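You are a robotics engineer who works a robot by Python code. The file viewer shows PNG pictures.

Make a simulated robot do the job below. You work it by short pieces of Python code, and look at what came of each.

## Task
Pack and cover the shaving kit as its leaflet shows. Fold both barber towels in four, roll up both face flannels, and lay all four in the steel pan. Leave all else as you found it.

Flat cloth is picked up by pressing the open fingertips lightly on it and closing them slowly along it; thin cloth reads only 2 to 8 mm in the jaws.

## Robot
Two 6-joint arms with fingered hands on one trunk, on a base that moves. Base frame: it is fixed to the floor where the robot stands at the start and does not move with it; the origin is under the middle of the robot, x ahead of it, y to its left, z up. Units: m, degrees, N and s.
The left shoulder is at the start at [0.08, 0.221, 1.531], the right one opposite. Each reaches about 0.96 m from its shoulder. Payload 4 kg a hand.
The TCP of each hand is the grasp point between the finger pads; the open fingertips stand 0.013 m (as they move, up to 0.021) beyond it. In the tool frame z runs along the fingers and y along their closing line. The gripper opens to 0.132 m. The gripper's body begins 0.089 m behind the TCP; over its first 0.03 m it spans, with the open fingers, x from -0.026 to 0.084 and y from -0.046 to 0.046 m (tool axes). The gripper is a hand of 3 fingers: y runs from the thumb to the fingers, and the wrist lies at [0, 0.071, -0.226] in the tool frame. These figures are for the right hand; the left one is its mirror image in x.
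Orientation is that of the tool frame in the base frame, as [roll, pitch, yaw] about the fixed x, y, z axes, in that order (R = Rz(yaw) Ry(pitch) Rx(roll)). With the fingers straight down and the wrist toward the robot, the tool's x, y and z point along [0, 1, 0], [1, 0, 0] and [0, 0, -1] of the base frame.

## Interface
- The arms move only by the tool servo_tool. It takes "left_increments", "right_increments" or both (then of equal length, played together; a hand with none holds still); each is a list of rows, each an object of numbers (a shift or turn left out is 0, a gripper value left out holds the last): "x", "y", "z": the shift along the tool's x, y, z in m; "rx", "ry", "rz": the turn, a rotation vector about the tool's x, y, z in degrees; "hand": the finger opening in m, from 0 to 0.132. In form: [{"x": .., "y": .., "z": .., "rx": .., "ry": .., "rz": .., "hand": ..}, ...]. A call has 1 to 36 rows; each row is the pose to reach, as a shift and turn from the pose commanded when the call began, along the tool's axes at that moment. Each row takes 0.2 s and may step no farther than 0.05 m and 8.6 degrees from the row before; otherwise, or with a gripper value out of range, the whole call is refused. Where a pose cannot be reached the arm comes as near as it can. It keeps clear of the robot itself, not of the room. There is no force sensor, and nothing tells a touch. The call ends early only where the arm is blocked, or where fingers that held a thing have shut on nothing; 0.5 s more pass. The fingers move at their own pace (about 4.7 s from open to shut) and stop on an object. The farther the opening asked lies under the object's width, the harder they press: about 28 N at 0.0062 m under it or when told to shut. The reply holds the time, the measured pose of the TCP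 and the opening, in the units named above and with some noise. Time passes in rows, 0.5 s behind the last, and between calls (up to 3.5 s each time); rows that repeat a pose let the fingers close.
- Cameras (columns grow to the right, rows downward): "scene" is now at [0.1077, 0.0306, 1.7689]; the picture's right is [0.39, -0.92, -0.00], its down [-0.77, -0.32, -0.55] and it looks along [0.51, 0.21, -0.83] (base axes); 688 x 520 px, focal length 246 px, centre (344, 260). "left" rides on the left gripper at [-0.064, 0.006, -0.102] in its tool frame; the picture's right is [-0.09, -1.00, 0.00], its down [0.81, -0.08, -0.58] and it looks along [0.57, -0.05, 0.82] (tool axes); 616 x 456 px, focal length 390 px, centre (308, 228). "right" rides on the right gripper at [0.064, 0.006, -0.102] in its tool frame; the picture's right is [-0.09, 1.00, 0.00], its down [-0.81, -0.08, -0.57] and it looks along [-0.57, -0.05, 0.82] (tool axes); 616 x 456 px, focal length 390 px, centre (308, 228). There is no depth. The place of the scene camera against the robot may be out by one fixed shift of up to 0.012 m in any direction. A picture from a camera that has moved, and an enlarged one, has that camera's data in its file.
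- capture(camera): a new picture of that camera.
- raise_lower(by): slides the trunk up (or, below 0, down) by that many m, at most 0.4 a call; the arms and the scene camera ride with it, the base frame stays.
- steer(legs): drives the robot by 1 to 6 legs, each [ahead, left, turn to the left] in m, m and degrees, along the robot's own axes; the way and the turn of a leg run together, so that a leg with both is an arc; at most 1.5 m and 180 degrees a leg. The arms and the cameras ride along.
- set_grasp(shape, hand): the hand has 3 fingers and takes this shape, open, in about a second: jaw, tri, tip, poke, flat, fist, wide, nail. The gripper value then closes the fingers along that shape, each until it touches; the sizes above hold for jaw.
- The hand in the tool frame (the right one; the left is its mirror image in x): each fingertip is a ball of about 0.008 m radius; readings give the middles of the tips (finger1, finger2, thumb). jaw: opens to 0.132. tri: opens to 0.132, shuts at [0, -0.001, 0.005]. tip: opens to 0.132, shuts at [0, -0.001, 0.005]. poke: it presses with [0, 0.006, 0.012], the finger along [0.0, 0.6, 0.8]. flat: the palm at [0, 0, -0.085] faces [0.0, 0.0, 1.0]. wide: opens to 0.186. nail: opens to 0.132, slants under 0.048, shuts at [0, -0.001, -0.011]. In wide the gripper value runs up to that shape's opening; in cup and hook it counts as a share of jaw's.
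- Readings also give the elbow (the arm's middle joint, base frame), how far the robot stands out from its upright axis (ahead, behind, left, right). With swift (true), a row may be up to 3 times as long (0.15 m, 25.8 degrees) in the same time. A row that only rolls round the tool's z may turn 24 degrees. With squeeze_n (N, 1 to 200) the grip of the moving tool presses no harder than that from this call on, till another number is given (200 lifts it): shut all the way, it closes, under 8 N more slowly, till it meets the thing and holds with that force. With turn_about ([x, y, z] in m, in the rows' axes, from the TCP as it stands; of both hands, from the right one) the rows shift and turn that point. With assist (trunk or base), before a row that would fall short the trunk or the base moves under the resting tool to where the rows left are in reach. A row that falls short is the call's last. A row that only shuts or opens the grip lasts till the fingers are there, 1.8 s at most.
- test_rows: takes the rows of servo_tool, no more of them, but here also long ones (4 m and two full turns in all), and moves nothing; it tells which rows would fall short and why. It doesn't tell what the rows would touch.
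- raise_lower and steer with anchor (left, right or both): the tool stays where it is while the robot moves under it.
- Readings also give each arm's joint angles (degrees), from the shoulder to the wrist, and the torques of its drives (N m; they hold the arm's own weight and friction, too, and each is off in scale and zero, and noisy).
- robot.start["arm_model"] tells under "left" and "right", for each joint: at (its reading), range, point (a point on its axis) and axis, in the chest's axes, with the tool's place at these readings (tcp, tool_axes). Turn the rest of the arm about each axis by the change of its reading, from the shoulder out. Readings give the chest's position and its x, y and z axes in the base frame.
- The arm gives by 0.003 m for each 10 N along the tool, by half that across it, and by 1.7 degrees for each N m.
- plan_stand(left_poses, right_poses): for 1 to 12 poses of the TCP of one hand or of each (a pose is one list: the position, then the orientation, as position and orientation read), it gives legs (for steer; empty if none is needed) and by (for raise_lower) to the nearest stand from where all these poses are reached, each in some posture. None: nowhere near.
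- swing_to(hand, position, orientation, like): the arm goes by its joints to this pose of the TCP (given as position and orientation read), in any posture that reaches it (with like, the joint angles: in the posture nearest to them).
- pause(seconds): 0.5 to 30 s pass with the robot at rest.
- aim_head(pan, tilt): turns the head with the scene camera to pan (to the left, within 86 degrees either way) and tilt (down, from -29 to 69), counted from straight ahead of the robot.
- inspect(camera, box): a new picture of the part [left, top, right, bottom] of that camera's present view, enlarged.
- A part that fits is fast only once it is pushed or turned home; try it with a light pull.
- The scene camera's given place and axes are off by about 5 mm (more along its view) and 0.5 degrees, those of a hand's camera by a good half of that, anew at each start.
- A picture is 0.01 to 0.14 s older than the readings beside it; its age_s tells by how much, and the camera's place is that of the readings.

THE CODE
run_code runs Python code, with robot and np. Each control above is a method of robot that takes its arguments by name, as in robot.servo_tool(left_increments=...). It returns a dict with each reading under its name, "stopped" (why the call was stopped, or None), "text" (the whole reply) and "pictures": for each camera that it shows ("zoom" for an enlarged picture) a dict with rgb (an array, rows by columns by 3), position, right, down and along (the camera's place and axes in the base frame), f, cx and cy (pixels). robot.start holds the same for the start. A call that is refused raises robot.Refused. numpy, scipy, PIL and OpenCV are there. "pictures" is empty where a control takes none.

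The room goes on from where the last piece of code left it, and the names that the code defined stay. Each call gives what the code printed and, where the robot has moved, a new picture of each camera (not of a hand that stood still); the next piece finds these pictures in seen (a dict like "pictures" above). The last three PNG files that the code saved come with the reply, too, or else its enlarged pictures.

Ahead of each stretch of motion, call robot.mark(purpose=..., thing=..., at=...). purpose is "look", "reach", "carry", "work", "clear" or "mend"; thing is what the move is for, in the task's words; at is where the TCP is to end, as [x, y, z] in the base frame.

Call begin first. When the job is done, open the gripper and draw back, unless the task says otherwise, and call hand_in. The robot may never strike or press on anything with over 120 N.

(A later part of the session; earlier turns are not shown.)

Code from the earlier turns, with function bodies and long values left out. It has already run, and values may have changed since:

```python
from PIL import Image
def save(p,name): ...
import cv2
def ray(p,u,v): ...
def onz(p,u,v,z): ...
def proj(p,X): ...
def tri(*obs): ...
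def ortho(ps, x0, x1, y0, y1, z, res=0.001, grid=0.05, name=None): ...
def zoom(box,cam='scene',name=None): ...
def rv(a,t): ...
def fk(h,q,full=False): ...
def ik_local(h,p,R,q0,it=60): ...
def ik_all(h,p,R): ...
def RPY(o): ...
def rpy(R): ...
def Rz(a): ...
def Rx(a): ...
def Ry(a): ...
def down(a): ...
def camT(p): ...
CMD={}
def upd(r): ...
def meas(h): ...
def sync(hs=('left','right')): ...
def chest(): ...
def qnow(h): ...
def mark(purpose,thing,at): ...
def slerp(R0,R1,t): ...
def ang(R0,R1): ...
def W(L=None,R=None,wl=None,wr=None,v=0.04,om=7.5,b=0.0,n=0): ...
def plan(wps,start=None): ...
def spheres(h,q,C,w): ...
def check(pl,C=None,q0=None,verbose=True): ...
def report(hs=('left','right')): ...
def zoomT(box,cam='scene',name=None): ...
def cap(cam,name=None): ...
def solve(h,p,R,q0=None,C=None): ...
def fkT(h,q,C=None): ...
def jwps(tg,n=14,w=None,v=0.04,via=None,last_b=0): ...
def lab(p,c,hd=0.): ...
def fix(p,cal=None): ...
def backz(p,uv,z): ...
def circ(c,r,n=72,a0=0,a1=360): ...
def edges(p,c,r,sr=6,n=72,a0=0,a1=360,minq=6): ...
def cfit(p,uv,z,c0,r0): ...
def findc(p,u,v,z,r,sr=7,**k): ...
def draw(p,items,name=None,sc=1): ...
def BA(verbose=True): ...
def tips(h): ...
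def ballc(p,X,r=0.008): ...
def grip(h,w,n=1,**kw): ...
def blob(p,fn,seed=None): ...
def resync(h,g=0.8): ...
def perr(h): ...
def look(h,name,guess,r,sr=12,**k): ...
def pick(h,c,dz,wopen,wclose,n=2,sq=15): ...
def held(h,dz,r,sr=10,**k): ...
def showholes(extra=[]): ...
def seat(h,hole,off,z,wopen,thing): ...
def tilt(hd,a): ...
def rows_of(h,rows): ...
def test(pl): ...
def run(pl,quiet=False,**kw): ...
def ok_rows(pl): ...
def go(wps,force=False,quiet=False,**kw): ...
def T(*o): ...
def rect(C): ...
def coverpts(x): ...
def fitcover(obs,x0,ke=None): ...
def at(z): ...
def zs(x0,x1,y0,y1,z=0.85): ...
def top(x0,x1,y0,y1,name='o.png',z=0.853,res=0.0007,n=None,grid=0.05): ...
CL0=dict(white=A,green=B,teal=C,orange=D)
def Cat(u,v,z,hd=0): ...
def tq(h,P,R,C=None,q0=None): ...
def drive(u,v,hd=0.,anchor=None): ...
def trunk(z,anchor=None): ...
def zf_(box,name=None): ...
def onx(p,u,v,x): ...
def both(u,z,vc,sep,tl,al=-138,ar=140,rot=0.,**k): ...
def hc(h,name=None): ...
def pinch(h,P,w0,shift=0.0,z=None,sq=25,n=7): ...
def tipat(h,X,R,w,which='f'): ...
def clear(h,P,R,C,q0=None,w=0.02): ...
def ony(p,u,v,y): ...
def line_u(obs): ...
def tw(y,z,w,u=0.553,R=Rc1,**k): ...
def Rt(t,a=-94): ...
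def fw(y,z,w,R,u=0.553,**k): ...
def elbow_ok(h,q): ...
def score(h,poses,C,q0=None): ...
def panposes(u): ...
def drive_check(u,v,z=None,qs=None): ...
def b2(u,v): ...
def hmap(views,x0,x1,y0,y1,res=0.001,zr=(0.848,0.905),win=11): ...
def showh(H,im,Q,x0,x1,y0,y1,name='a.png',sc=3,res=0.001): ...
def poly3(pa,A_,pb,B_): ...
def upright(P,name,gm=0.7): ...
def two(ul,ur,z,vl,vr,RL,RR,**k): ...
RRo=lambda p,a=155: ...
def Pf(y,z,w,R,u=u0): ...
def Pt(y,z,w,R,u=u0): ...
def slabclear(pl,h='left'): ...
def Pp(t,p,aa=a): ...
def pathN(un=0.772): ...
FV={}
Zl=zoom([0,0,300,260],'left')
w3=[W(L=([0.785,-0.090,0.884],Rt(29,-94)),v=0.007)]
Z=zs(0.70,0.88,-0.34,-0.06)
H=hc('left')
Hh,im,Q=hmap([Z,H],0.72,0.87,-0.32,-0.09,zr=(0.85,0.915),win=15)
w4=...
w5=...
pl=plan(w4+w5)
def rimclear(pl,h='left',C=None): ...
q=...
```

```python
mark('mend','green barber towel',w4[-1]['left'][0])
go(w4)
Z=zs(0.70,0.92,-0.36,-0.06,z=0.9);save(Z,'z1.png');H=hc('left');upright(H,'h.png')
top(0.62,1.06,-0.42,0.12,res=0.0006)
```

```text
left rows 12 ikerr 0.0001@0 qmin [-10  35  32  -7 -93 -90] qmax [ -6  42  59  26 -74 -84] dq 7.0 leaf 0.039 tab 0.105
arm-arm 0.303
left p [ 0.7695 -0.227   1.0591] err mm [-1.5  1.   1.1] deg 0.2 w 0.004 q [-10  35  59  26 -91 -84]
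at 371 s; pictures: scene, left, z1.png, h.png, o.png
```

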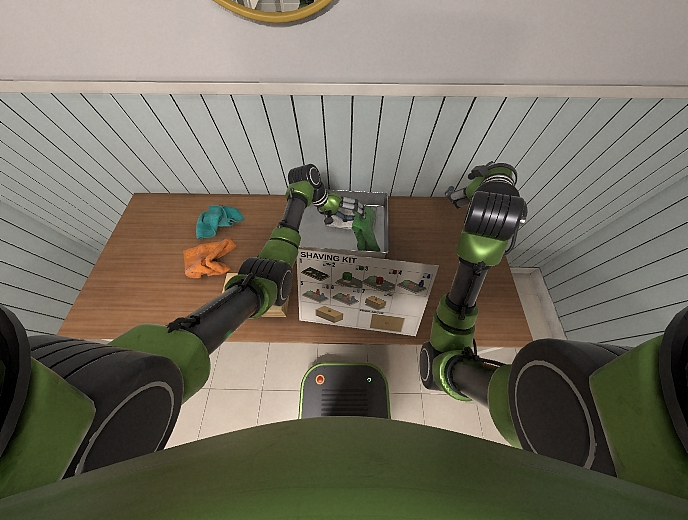

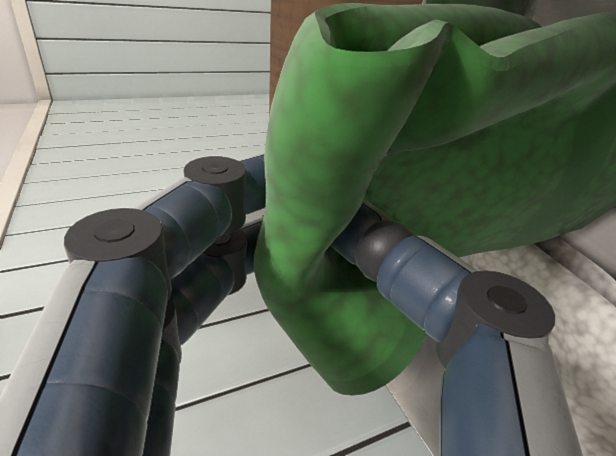

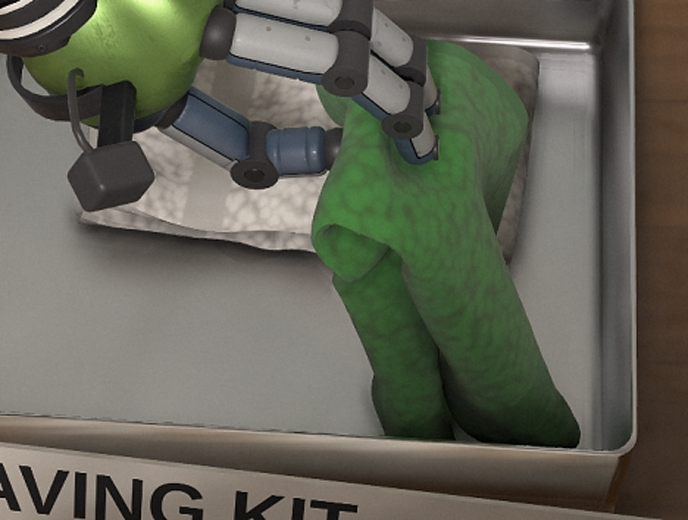

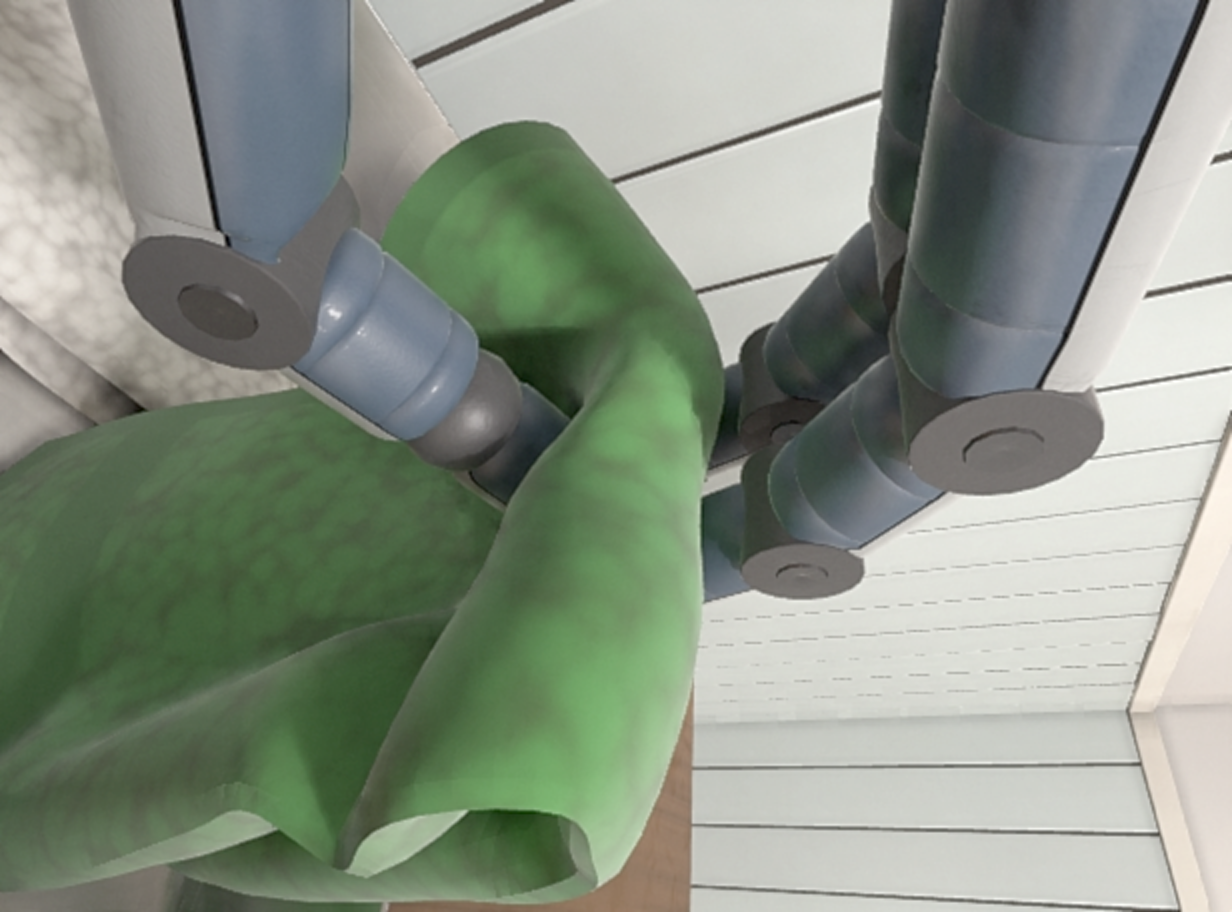

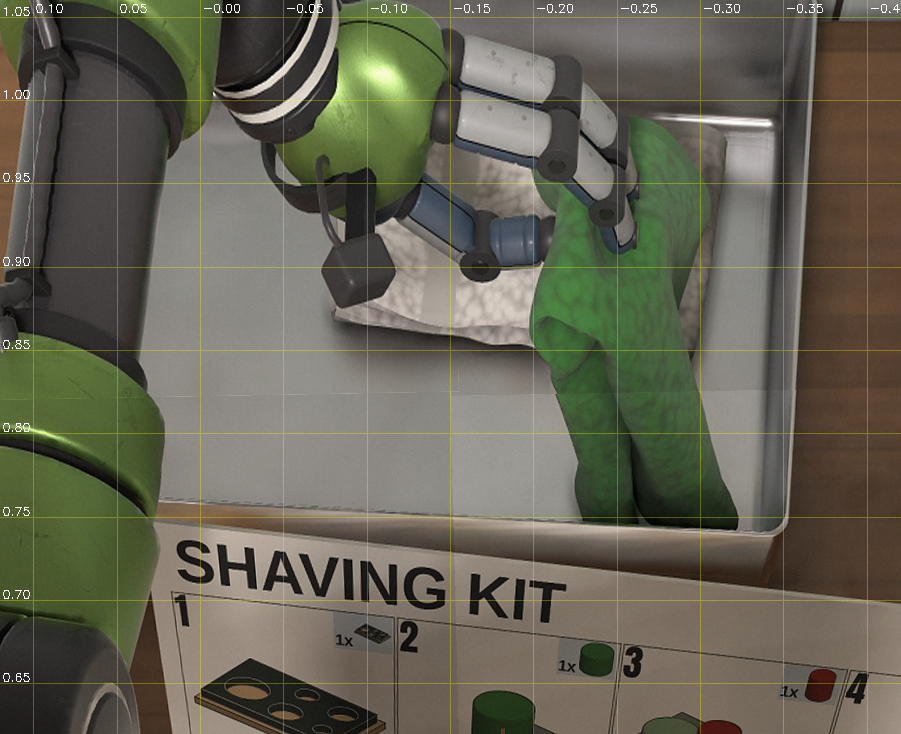

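```python
w5=[W(L=([0.771,-0.288,1.060],Rt(62,-94)),v=0.014),W(L=([0.771,-0.282,1.047],Rt(63,-94)),v=0.008,b=0.004),W(L=([0.773,-0.218,1.02],Rt(64,-94)),v=0.013,b=0.02),W(L=([0.776,-0.158,0.975],Rt(60,-94)),v=0.014,b=0.02),W(L=([0.779,-0.118,0.925],Rt(48,-94)),v=0.014,b=0.015),W(L=([0.781,-0.096,0.889],Rt(34,-94)),v=0.011)]
pl=plan(w5);print(min(rimclear(pl)))
mark('mend','green barber towel',w5[-1]['left'][0])
go(w5)
Z=zs(0.70,0.88,-0.34,-0.06);save(Z,'z1.png');H=hc('left');upright(H,'h.png')
Hh,im,Q=hmap([Z,H],0.72,0.87,-0.32,-0.09,zr=(0.85,0.915),win=15)
showh(Hh,im,Q,0.72,0.87,-0.32,-0.09,name='a.png')
for u in (0.76,0.78,0.80):
    r_=int((0.87-u)/0.001);print(u,[(round(-0.09-c*0.001,2),float(round(Hh[r_,c],3)),float(round(Q[r_,c],1))) for c in range(20,220,20)])
```

```text
(0.019, 3)
left rows 26 ikerr 0.0002@3 qmin [-17  36  24  -6 -90 -94] qmax [ -5  44  57  25 -69 -78] dq 4.0 leaf 0.038 tab 0.088
arm-arm 0.261
left p [ 0.7809 -0.0953  0.8893] err mm [-0.1  0.7  0.3] deg 0.2 w 0.004 q [ -8  42  29  -6 -71 -85]
0.76 [(-0.11, 0.908, 0.6), (-0.13, 0.877, 0.7), (-0.15, 0.876, 0.8), (-0.17, 0.875, 0.9), (-0.19, 0.875, 0.9), (-0.21, 0.875, 1.0), (-0.23, 0.895, 0.5), (-0.25, 0.876, 0.9), (-0.27, 0.876, 0.6), (-0.29, 0.873, 0.8)]
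0.78 [(-0.11, 0.864, 0.4), (-0.13, 0.855, 0.4), (-0.15, 0.85, 0.3), (-0.17, 0.864, 0.4), (-0.19, 0.875, 0.9), (-0.21, 0.875, 0.9), (-0.23, 0.876, 0.7), (-0.25, 0.877, 0.8), (-0.27, 0.877, 0.6), (-0.29, 0.873, 0.6)]
0.8 [(-0.11, 0.89, 0.4), (-0.13, 0.874, 0.2), (-0.15, 0.875, 0.4), (-0.17, 0.895, 0.5), (-0.19, 0.907, 0.3), (-0.21, 0.876, 0.8), (-0.23, 0.876, 0.7), (-0.25, 0.877, 0.8), (-0.27, 0.88, 0.5), (-0.29, 0.878, 0.6)]
at 378 s; pictures: scene, left, z1.png, h.png, a.png
```

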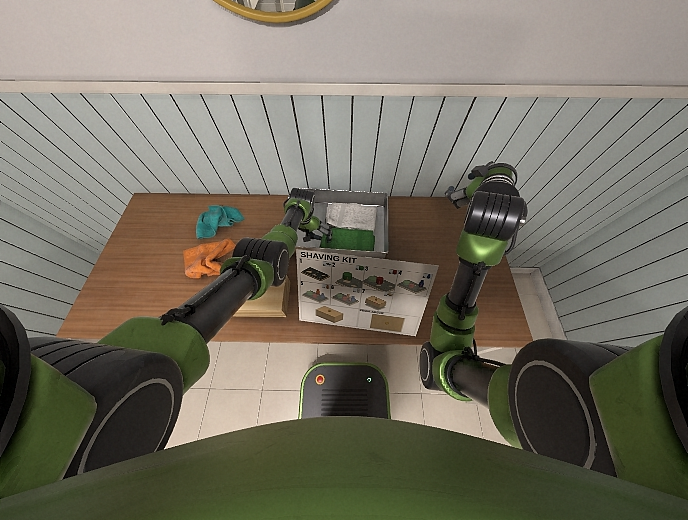

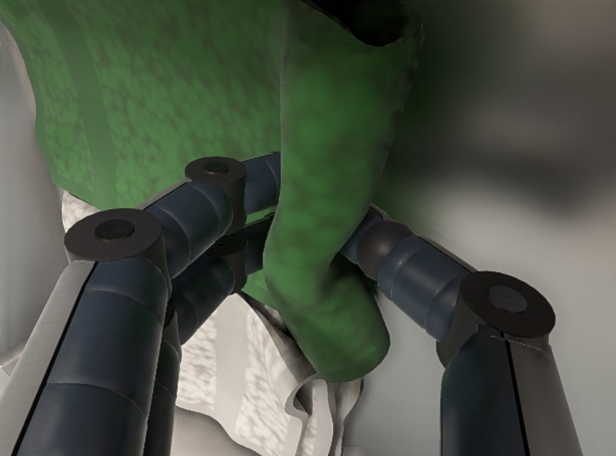

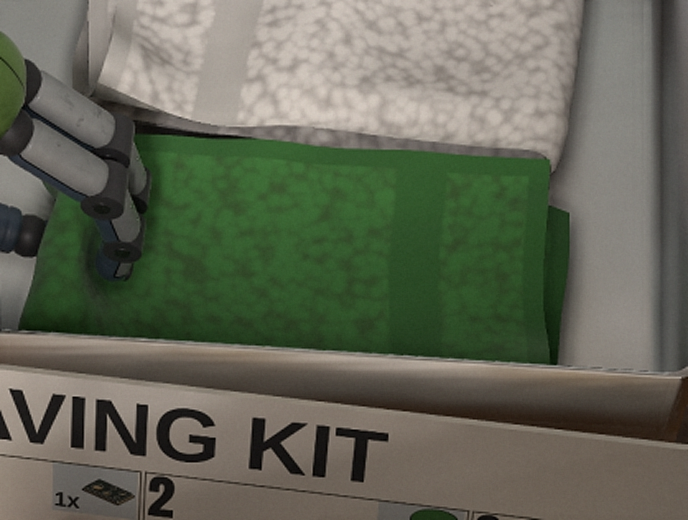

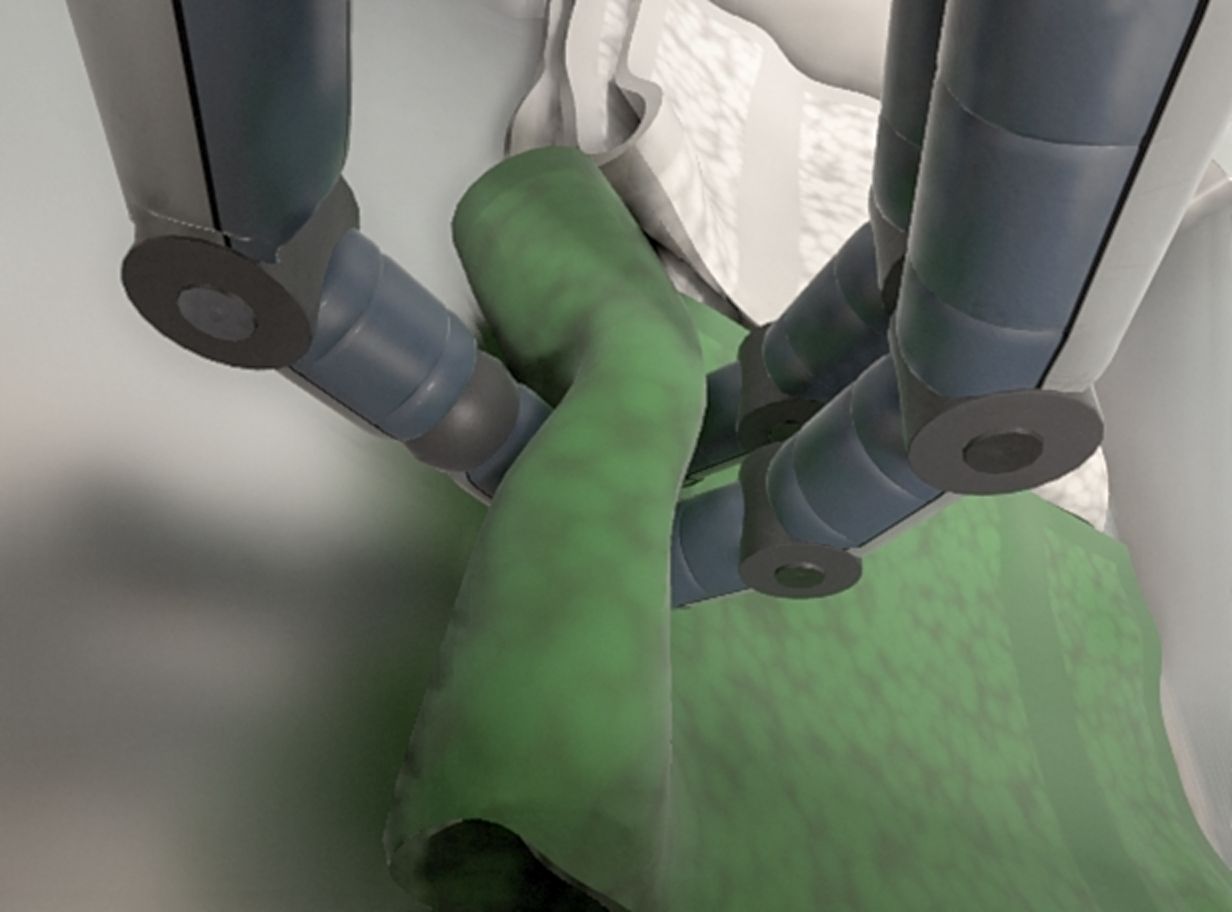

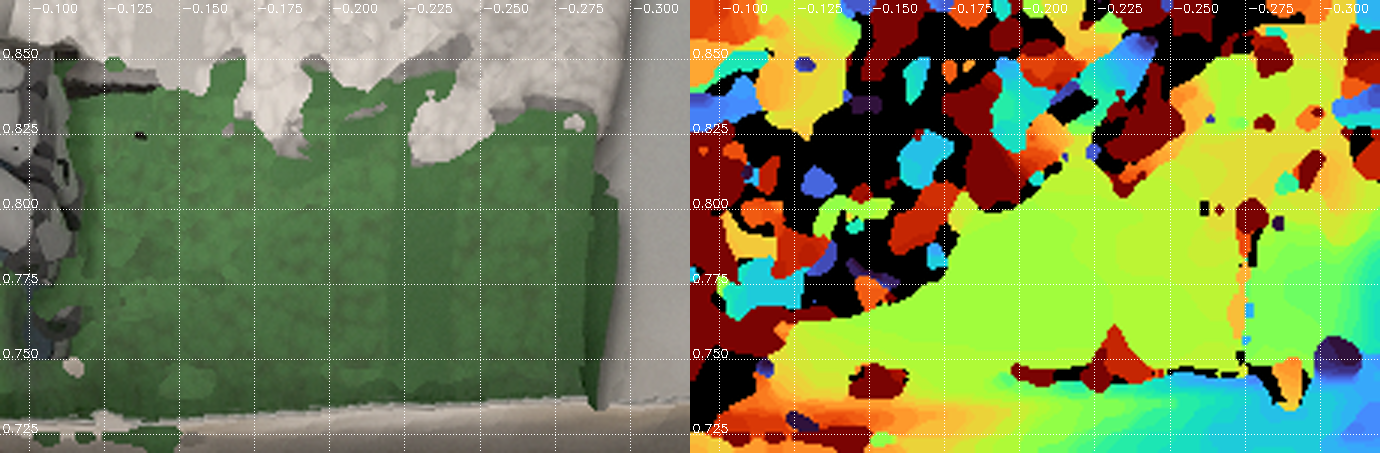

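```python
def RP(h,p,a=172): return Ry(-p)@down(a if h=='right' else -a)
for tz in (1.46,1.52):
  for dist in (0.42,0.5,0.6):
    for a_ in (172,162):
        C=Cat(0,0,tz);o=[];q=[20,10,90,-20,-50,-150]
        for p,z in [(-25,0.868),(0,0.90),(20,0.91),(35,0.9),(50,0.88)]:
            q,e=solve('right',np.array([dist,-0.07,z]),RP('right',p,a_),q,C=C)
            o.append('%s%s'%(q.round().astype(int).tolist(),'' if e<0.003 else ' E%.2f'%e))
        print(tz,dist,a_,' '.join(o))
```

```text
1.46 0.42 172 [-23, 4, 94, -10, -87, -151] [-30, -10, 113, -25, -72, -140] [-39, -19, 116, -47, -57, -120] [-46, -24, 110, -73, -52, -93] [-52, -24, 98, -100, -59, -65]
1.46 0.42 162 [-25, 5, 93, -16, -90, -141] [-32, -8, 111, -30, -77, -130] [-40, -18, 115, -50, -64, -110] [-47, -22, 110, -73, -60, -86] [-54, -22, 97, -95, -66, -60]
1.46 0.5 172 [-19, 16, 79, -10, -83, -154] [-24, 1, 102, -22, -69, -146] [-30, -9, 108, -40, -52, -130] [-34, -14, 103, -68, -42, -102] [-38, -15, 92, -104, -45, -65]
1.46 0.5 162 [-21, 17, 77, -15, -86, -144] [-26, 2, 100, -28, -74, -135] [-31, -8, 106, -45, -58, -118] [-36, -13, 103, -69, -50, -93] [-40, -14, 91, -98, -52, -61]
1.46 0.6 172 [-16, 34, 51, -9, -72, -155] [-20, 16, 83, -19, -64, -149] [-23, 5, 93, -35, -47, -136] [-26, -1, 91, -62, -34, -108] [-28, -3, 80, -108, -35, -62]
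1.46 0.6 162 [-17, 35, 48, -15, -74, -144] [-21, 17, 82, -26, -68, -138] [-24, 6, 92, -41, -53, -123] [-27, 0, 90, -66, -42, -98] [-29, -2, 79, -102, -42, -59]
1.52 0.42 172 [-23, 4, 84, -11, -77, -149] [-30, -10, 103, -27, -63, -136] [-39, -19, 106, -52, -50, -111] [-46, -21, 99, -81, -50, -81] [-52, -19, 84, -105, -61, -54]
1.52 0.42 162 [-25, 6, 82, -16, -81, -138] [-32, -9, 102, -32, -68, -125] [-40, -17, 105, -55, -58, -101] [-47, -20, 98, -78, -58, -75] [-54, -18, 83, -100, -67, -50]
1.52 0.5 172 [-19, 17, 67, -10, -72, -152] [-24, 1, 92, -23, -60, -142] [-30, -9, 97, -46, -45, -120] [-34, -12, 91, -79, -39, -87] [-38, -11, 77, -113, -48, -51]
1.52 0.5 162 [-21, 18, 65, -16, -76, -141] [-26, 2, 90, -29, -65, -130] [-31, -7, 96, -50, -52, -109] [-36, -11, 91, -78, -47, -80] [-40, -10, 77, -106, -54, -48]
1.52 0.6 172 [-16, 40, 28, -11, -57, -152] [-20, 16, 73, -21, -54, -145] [-23, 5, 82, -42, -39, -127] [-26, 1, 78, -78, -30, -90] [-28, 2, 64, -122, -40, -44]
1.52 0.6 162 [-17, 45, 20, -18, -57, -139] [-21, 17, 71, -28, -58, -133] [-24, 6, 81, -48, -45, -114] [-27, 2, 77, -77, -38, -82] [-29, 3, 63, -114, -46, -43]
at 378 s; pictures: none, as the robot has not moved
```

```python
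FV['s2_or']=zs(0.58,0.82,0.24,0.53);FV['s2_te']=zs(0.77,1.0,0.26,0.51)
def gam(P,g=0.7,sc=1.5):
    a=(255*(np.asarray(P['rgb'])/255.)**g).astype(np.uint8);return cv2.resize(a,None,fx=sc,fy=sc,interpolation=cv2.INTER_CUBIC)
Image.fromarray(np.hstack([gam(FV['s1_or'],sc=1.3),gam(FV['s2_or'],sc=1.3)])).save('a1.png')
Image.fromarray(np.hstack([gam(FV['s1_te'],sc=1.3),gam(FV['s2_te'],sc=1.3)])).save('a2.png')
print([k for k in CL0],{k:np.round(FV[k]['position'],3) for k in FV})
print({k:np.round(CL0[k]['position'],3) for k in CL0})
```

```text
['white', 'green', 'teal', 'orange'] {'s1_or': array([0.174, 0.561, 1.753]), 's1_te': array([0.174, 0.561, 1.753]), 'l1': array([0.606, 0.708, 1.264]), 'r1': array([0.53 , 0.217, 1.323]), 's2_or': array([ 0.23 , -0.178,  1.752]), 's2_te': array([ 0.23 , -0.178,  1.752])}
{'white': array([0.305, 0.4  , 1.743]), 'green': array([0.305, 0.4  , 1.743]), 'teal': array([0.305, 0.4  , 1.743]), 'orange': array([0.305, 0.4  , 1.743])}
at 378 s; pictures: a1.png, a2.png
```

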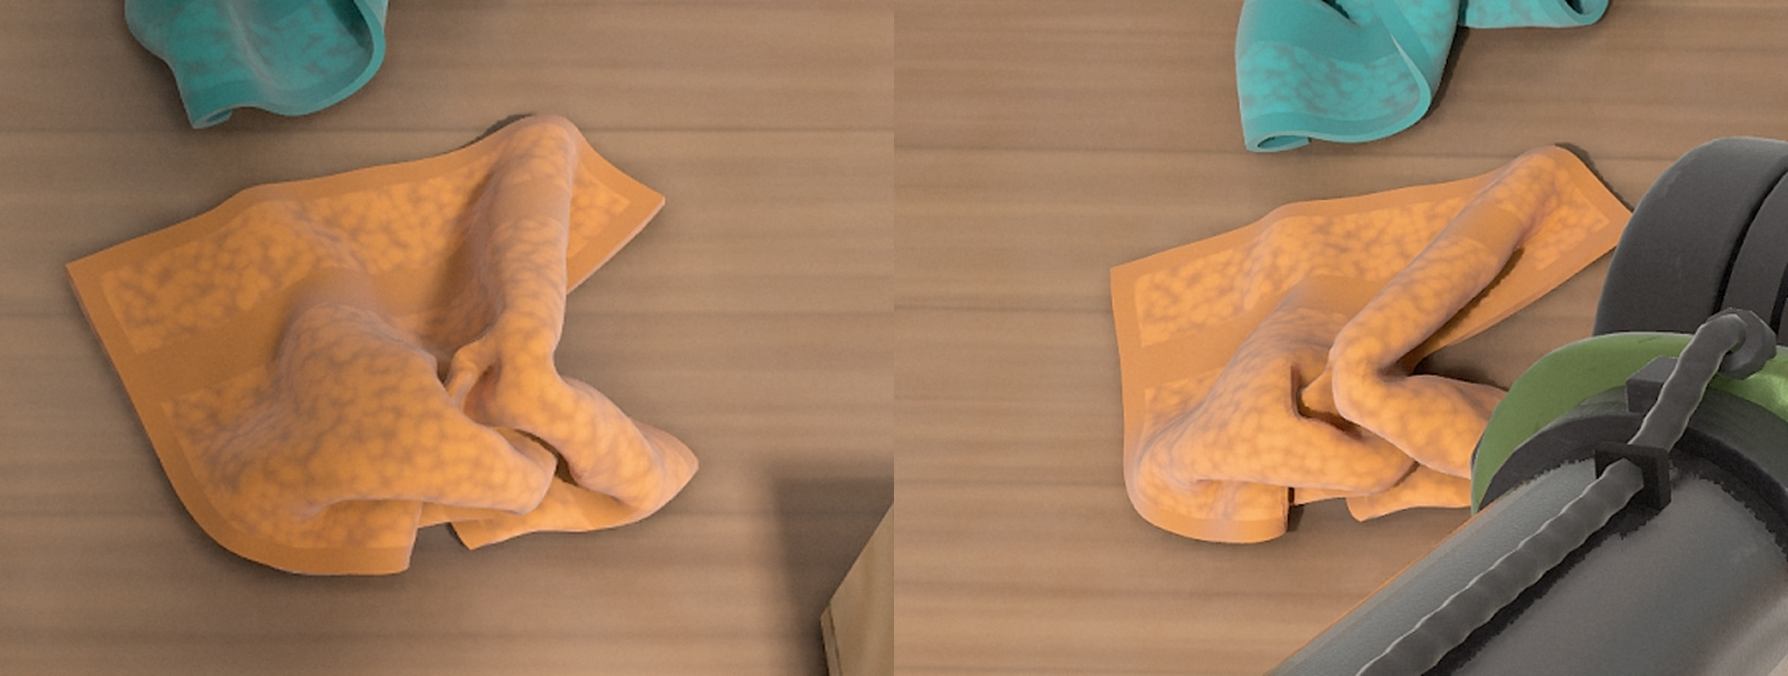

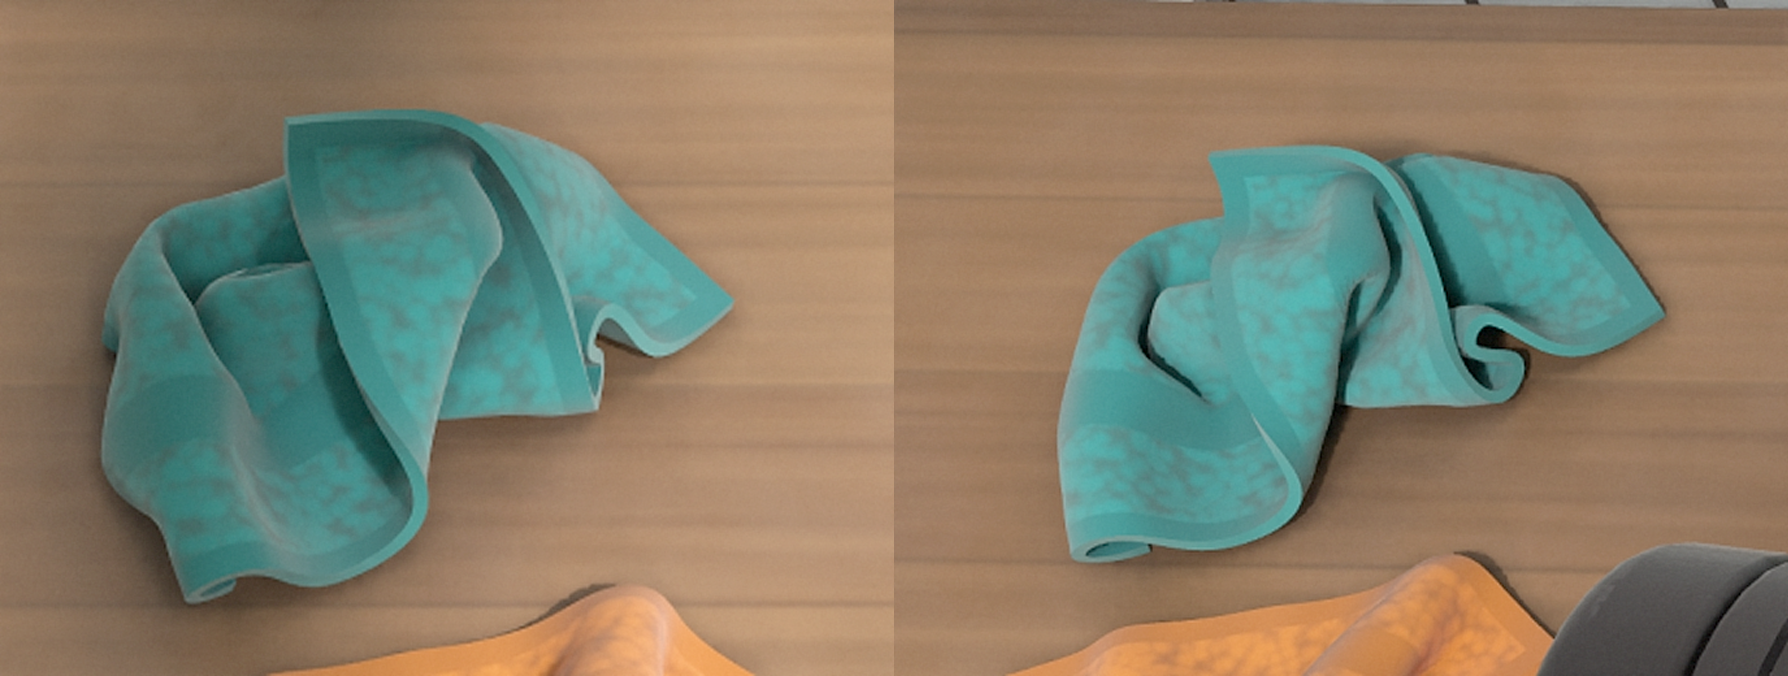

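```python
def t2(k,a,b): 
    return tri((FV['s1_'+k],a[0]/1.3,a[1]/1.3),(FV['s2_'+k],(b[0]-894)/1.3,b[1]/1.3))
print('or L',t2('or',(66,267),(1111,268)))
print('or R',onz(FV['s1_or'],664/1.3,200/1.3,0.854))
print('or hump',t2('or',(555,116),(1555,146)))
print('te A',t2('te',(287,119),(1210,154)))
print('te B',t2('te',(733,302),(1664,315)))
print('te near',t2('te',(192,602),(1080,560)))
Hh,im,Q=hmap([CL0['orange'],FV['s1_or'],FV['s2_or']],0.58,0.82,0.26,0.53,zr=(0.85,0.91));showh(Hh,im,Q,0.58,0.82,0.26,0.53,name='a1.png',sc=3)
HO=(Hh,im,Q)
Hh,im,Q=hmap([CL0['teal'],FV['s1_te'],FV['s2_te']],0.76,1.0,0.26,0.51,zr=(0.85,0.92));showh(Hh,im,Q,0.76,1.0,0.26,0.51,name='a2.png',sc=3)
HT=(Hh,im,Q)
```

```text
or L (array([0.73  , 0.508 , 0.8564]), [0.0003, 0.0003])
or R [0.7596 0.2886 0.854 ]
or hump (array([0.7874, 0.3282, 0.8676]), [0.0001, 0.0001])
te A (array([0.9231, 0.4286, 0.9135]), [0.0004, 0.0004])
te B (array([0.9016, 0.2856, 0.8539]), [0.001, 0.001])
te near (array([0.7843, 0.4591, 0.8648]), [0.0003, 0.0003])
at 378 s; pictures: a1.png, a2.png
```

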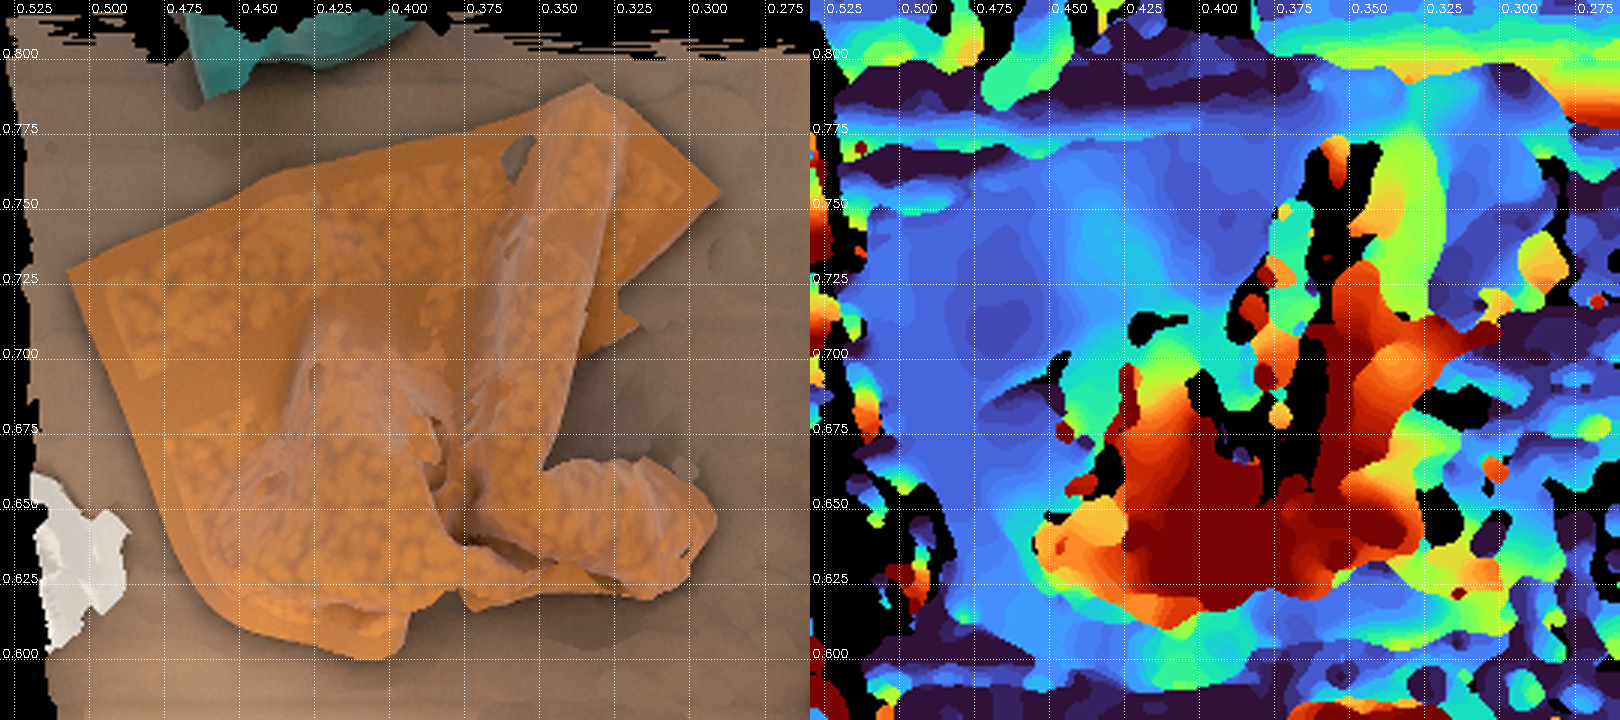

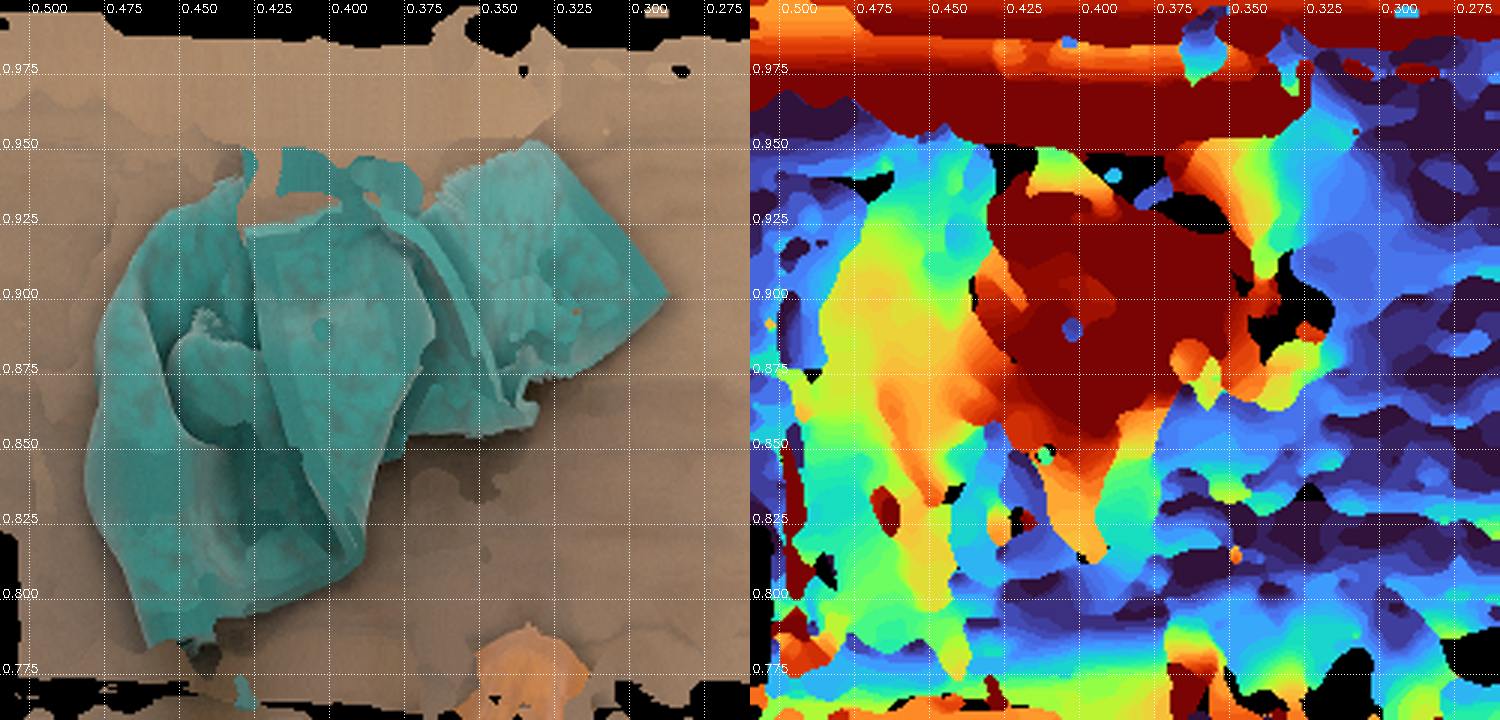

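```python
th=tips('left');print(th)
R34=Rt(34,-94)
t0=CMD['left'][0]+R34@np.array([0,-(0.004/2+0.008),0.004]);print(t0)
wr=[tw(t0[1],t0[2]-0.003,0.036,u=t0[0],R=Rt(32,-94),n=6),tw(t0[1]+0.045,t0[2]-0.003,0.04,u=t0[0]+0.002,R=Rt(24,-94),v=0.012,b=0.01),
    W(L=([0.782,-0.055,0.96],Rt(14,-100)),v=0.02,b=0.03),W(L=([0.765,-0.05,1.10],Ry(-12)@down(-135)),wl=0.036,v=0.03)]
pl=plan(wr);print(check(pl),ok_rows(pl));print(rimclear(pl))
print('drive',drive_check(0.10,0.46,qs=check.q))
```

```text
[[ 0.7678 -0.1035  0.8896]
 [ 0.7928 -0.1046  0.8894]
 [ 0.782  -0.0872  0.8804]]
[ 0.7814 -0.09    0.8801]
left rows 19 ikerr 0.0001@0 qmin [ -18   21   25  -38  -91 -123] qmax [ -8  44  97  -7 -69 -82] dq 8.0 leaf 0.034 tab 0.090
arm-arm 0.272
True True
[(0.02, 3), (0.021, 3), (0.022, 3), (0.023, 3), (0.024, 3), (0.026, 3), (0.027, 3), (0.028, 3), (0.029, 3), (0.039, 3), (0.052, 5), (0.058, 6), (0.064, 8), (0.068, 8), (0.078, 8), (0.092, 8), (0.108, 8), (0.127, 8), (0.147, 8)]
drive 0.09955517663695229
at 378 s; pictures: scene
```

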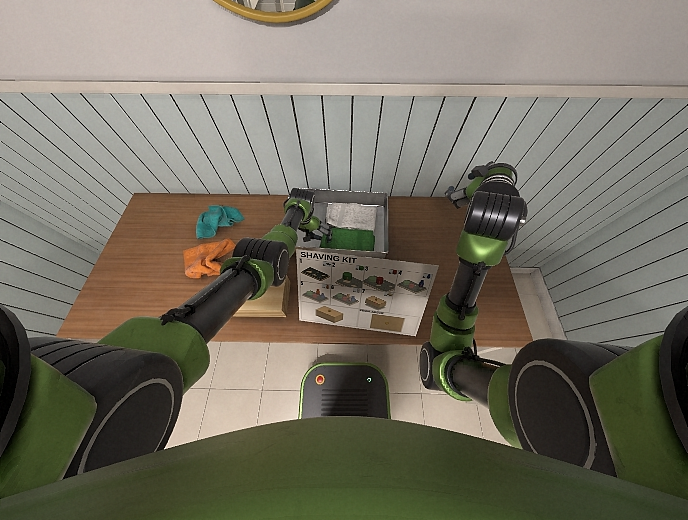

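```python
wr=[tw(t0[1],t0[2]-0.003,0.04,u=t0[0],R=Rt(33,-94),n=6),tw(t0[1]+0.045,t0[2]-0.003,0.048,u=t0[0]+0.002,R=Rt(29,-94),v=0.012,b=0.008),
    W(L=([0.782,-0.060,0.96],Rt(16,-100)),v=0.02,b=0.03),W(L=([0.765,-0.05,1.10],Ry(-12)@down(-135)),wl=0.036,v=0.03)]
mark('clear','green barber towel',wr[-1]['left'][0])
go(wr)
top(0.62,1.06,-0.42,0.12,res=0.0006)
H=hc('left');upright(H,'h.png')
```

```text
left rows 19 ikerr 0.0001@6 qmin [ -18   21   25  -38  -91 -123] qmax [ -8  44  97  -7 -69 -83] dq 8.0 leaf 0.034 tab 0.090
arm-arm 0.272
left p [ 0.7648 -0.0494  1.1002] err mm [-0.2  0.6  0.2] deg 0.2 w 0.0355 q [ -18   21   97  -38  -85 -123]
at 383 s; pictures: scene, left, o.png, h.png
```

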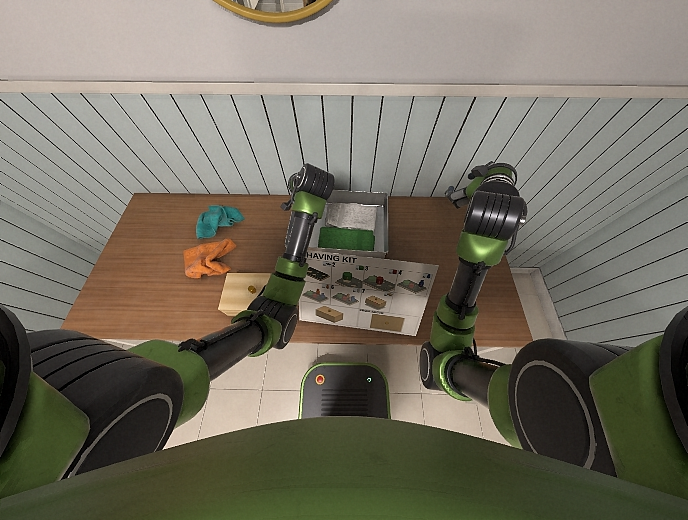

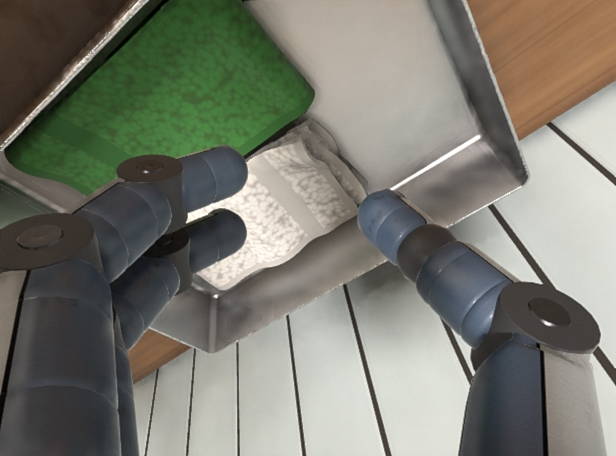

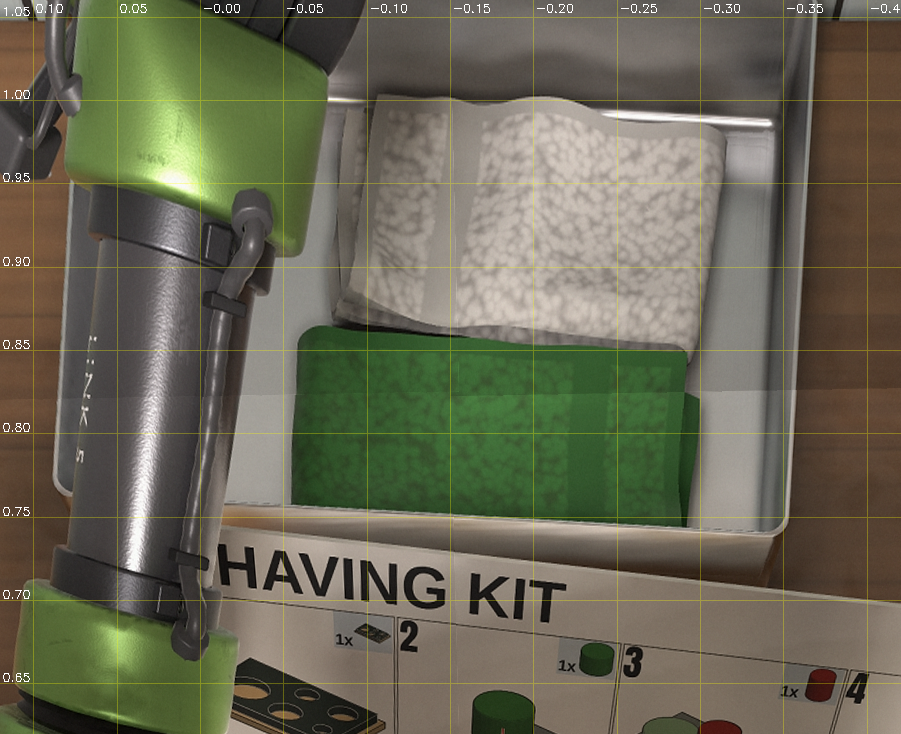

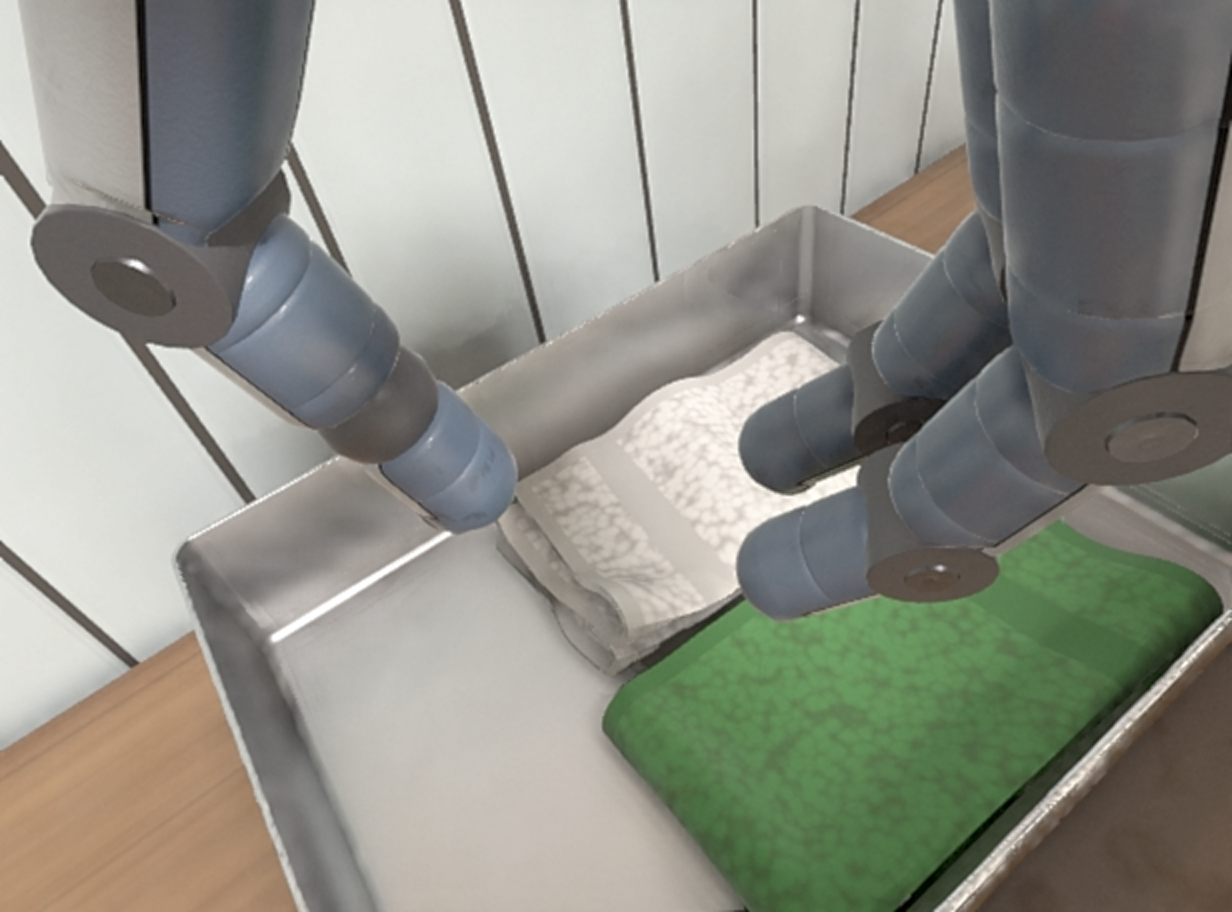

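```python
vc=0.47
seq=[('corner',[0.745,0.31,0.8635],0,150,[0.71,0.465,0.8635],0,158),
('smooth',[0.775,0.30,0.8635],0,178,[0.71,0.465,0.8635],0,158),
('hang',[0.66,vc-0.09,1.15],0,178,[0.66,vc+0.09,1.15],0,178),
('lay',[0.47,vc-0.09,0.93],10,178,[0.47,vc+0.09,0.93],10,178),
('curl',[0.51,vc-0.09,0.885],-48,178,[0.51,vc+0.09,0.885],-48,178),
('pin',[0.47,vc-0.068,0.868],15,178,[0.47,vc+0.068,0.868],15,178),
('last',[0.655,vc-0.068,0.885],-45,178,[0.655,vc+0.068,0.885],-45,178)]
for st in [(0.10,0.46,1.42),(0.10,0.46,1.46),(0.14,0.46,1.44),(0.06,0.46,1.40)]:
    C=Cat(*st);print(st);qr=[-20,10,90,-20,-50,-150];ql=list(qr)
    for n,Pr,pr,ar,Pl,pl_,al in seq:
        qr,er=solve('right',Pr,RP('right',pr,ar),qr,C=C);ql,el=solve('left',Pl,RP('left',pl_,al),ql,C=C)
        a_=spheres('right',qr,C,0.02);b_=spheres('left',ql,C,0.02)
        d=(np.linalg.norm(a_[0][:,None]-b_[0][None],axis=2)-a_[1][:,None]-b_[1][None]).min()
        print('  ',n,qr.round().astype(int),round(er,3),ql.round().astype(int),round(el,3),'aa %.3f'%d)
```

```text
(0.1, 0.46, 1.42)
   corner [ -12   22   75  -28  -67 -134] 0.0 [ -27   23   73  -31  -70 -127] 0.0 aa -0.009
   smooth [  -7   24   71   -7  -56 -169] 0.0 [ -27   23   73  -31  -70 -127] 0.0 aa 0.032
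   hang [ -19   29  117  -14 -108 -168] 0.0 [ -17   29  118  -12 -108 -169] 0.0 aa 0.065
   lay [ -38  -21  131  -31  -71 -140] 0.0 [ -34  -23  133  -28  -68 -144] 0.0 aa 0.065
   curl [ -18   15   85    1 -108 -161] 0.0 [ -15   14   86    1 -108 -163] 0.0 aa 0.065
   pin [ -45  -23  120  -43  -61 -124] 0.0 [ -41  -25  122  -41  -58 -127] 0.0 aa 0.021
   last [ -16   41   44    0  -90 -163] 0.0 [ -14   39   47    0  -91 -165] 0.0 aa 0.021
(0.1, 0.46, 1.46)
   corner [ -12   22   68  -29  -61 -131] 0.0 [ -27   24   65  -33  -64 -123] 0.0 aa -0.009
   smooth [  -7   25   64   -7  -49 -168] 0.0 [ -27   24   65  -33  -64 -123] 0.0 aa 0.033
   hang [ -19   25  116  -14 -102 -166] 0.0 [ -17   24  117  -12 -102 -168] 0.0 aa 0.065
   lay [ -38  -22  125  -33  -65 -136] 0.0 [ -34  -24  127  -30  -62 -140] 0.0 aa 0.065
   curl [ -18   15   78    1 -101 -161] 0.0 [ -15   14   80    1 -102 -163] 0.0 aa 0.065
   pin [ -45  -22  113  -45  -56 -119] 0.0 [ -41  -25  115  -44  -53 -122] 0.0 aa 0.021
   last [ -16   45   30    0  -80 -163] 0.0 [ -14   43   34    0  -82 -165] 0.0 aa 0.021
(0.14, 0.46, 1.44)
   corner [ -13   15   81  -28  -67 -133] 0.0 [ -30   17   78  -32  -71 -125] 0.0 aa -0.009
   smooth [  -7   17   78   -7  -56 -169] 0.0 [ -30   17   78  -32  -71 -125] 0.0 aa 0.033
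   hang [ -21   23  124  -15 -109 -167] 0.0 [ -18   22  125  -14 -109 -169] 0.0 aa 0.065
   lay [ -45  -27  132  -36  -70 -131] 0.0 [ -40  -29  133  -34  -67 -134] 0.0 aa 0.065
   curl [ -19    9   90    2 -106 -159] 0.0 [ -17    8   91    1 -107 -162] 0.0 aa 0.065
   pin [ -53  -27  120  -48  -63 -114] 0.0 [ -49  -29  121  -47  -60 -116] 0.0 aa 0.021
   last [ -17   32   56    0  -93 -162] 0.0 [ -15   31   58    0  -94 -164] 0.0 aa 0.021
(0.06, 0.46, 1.4)
   corner [ -11   29   67  -27  -66 -135] 0.0 [ -26   30   66  -30  -69 -128] 0.0 aa -0.009
   smooth [  -6   31   63   -7  -55 -170] 0.0 [ -26   30   66  -30  -69 -128] 0.0 aa 0.032
   hang [ -18   35  110  -13 -106 -168] 0.0 [ -15   35  111  -11 -107 -170] 0.0 aa 0.065
   lay [ -33  -15  130  -27  -73 -147] 0.0 [ -29  -17  131  -24  -71 -150] 0.0 aa 0.065
   curl [ -16   21   79    1 -108 -162] 0.0 [ -14   20   80    1 -109 -164] 0.0 aa 0.065
   pin [ -39  -18  120  -37  -61 -133] 0.0 [ -35  -20  121  -35  -58 -136] 0.0 aa 0.021
   last [ -15   54   22    0  -82 -164] 0.0 [ -13   51   28    0  -85 -165] 0.0 aa 0.021
at 383 s; pictures: none, as the robot has not moved
```

```python
print(drive_check(0.09,0.46))
mark('reach','orange face flannel',[0.708,0.467,0.8635])
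drive(0.09,0.46,hd=0.)
trunk(1.44)
report()
print(chest()[0])
top(0.55,1.02,0.2,0.6,res=0.0005)
```

```text
0.10050316657167258
chest [0.0896 0.4601 1.5203] heading 0.2
left p [0.7308 0.5844 1.0209] err mm [0. 0. 0.] deg 0.0 w 0.0355 q [ -18   21   97  -38  -85 -123]
right p [0.6517 0.1641 1.2091] err mm [0. 0. 0.] deg 0.0 w 0.0382 q [   6    5  142  -22  -72 -137]
[0.0895 0.4625 1.4401]
at 388 s; pictures: scene, right, left, o.png
```

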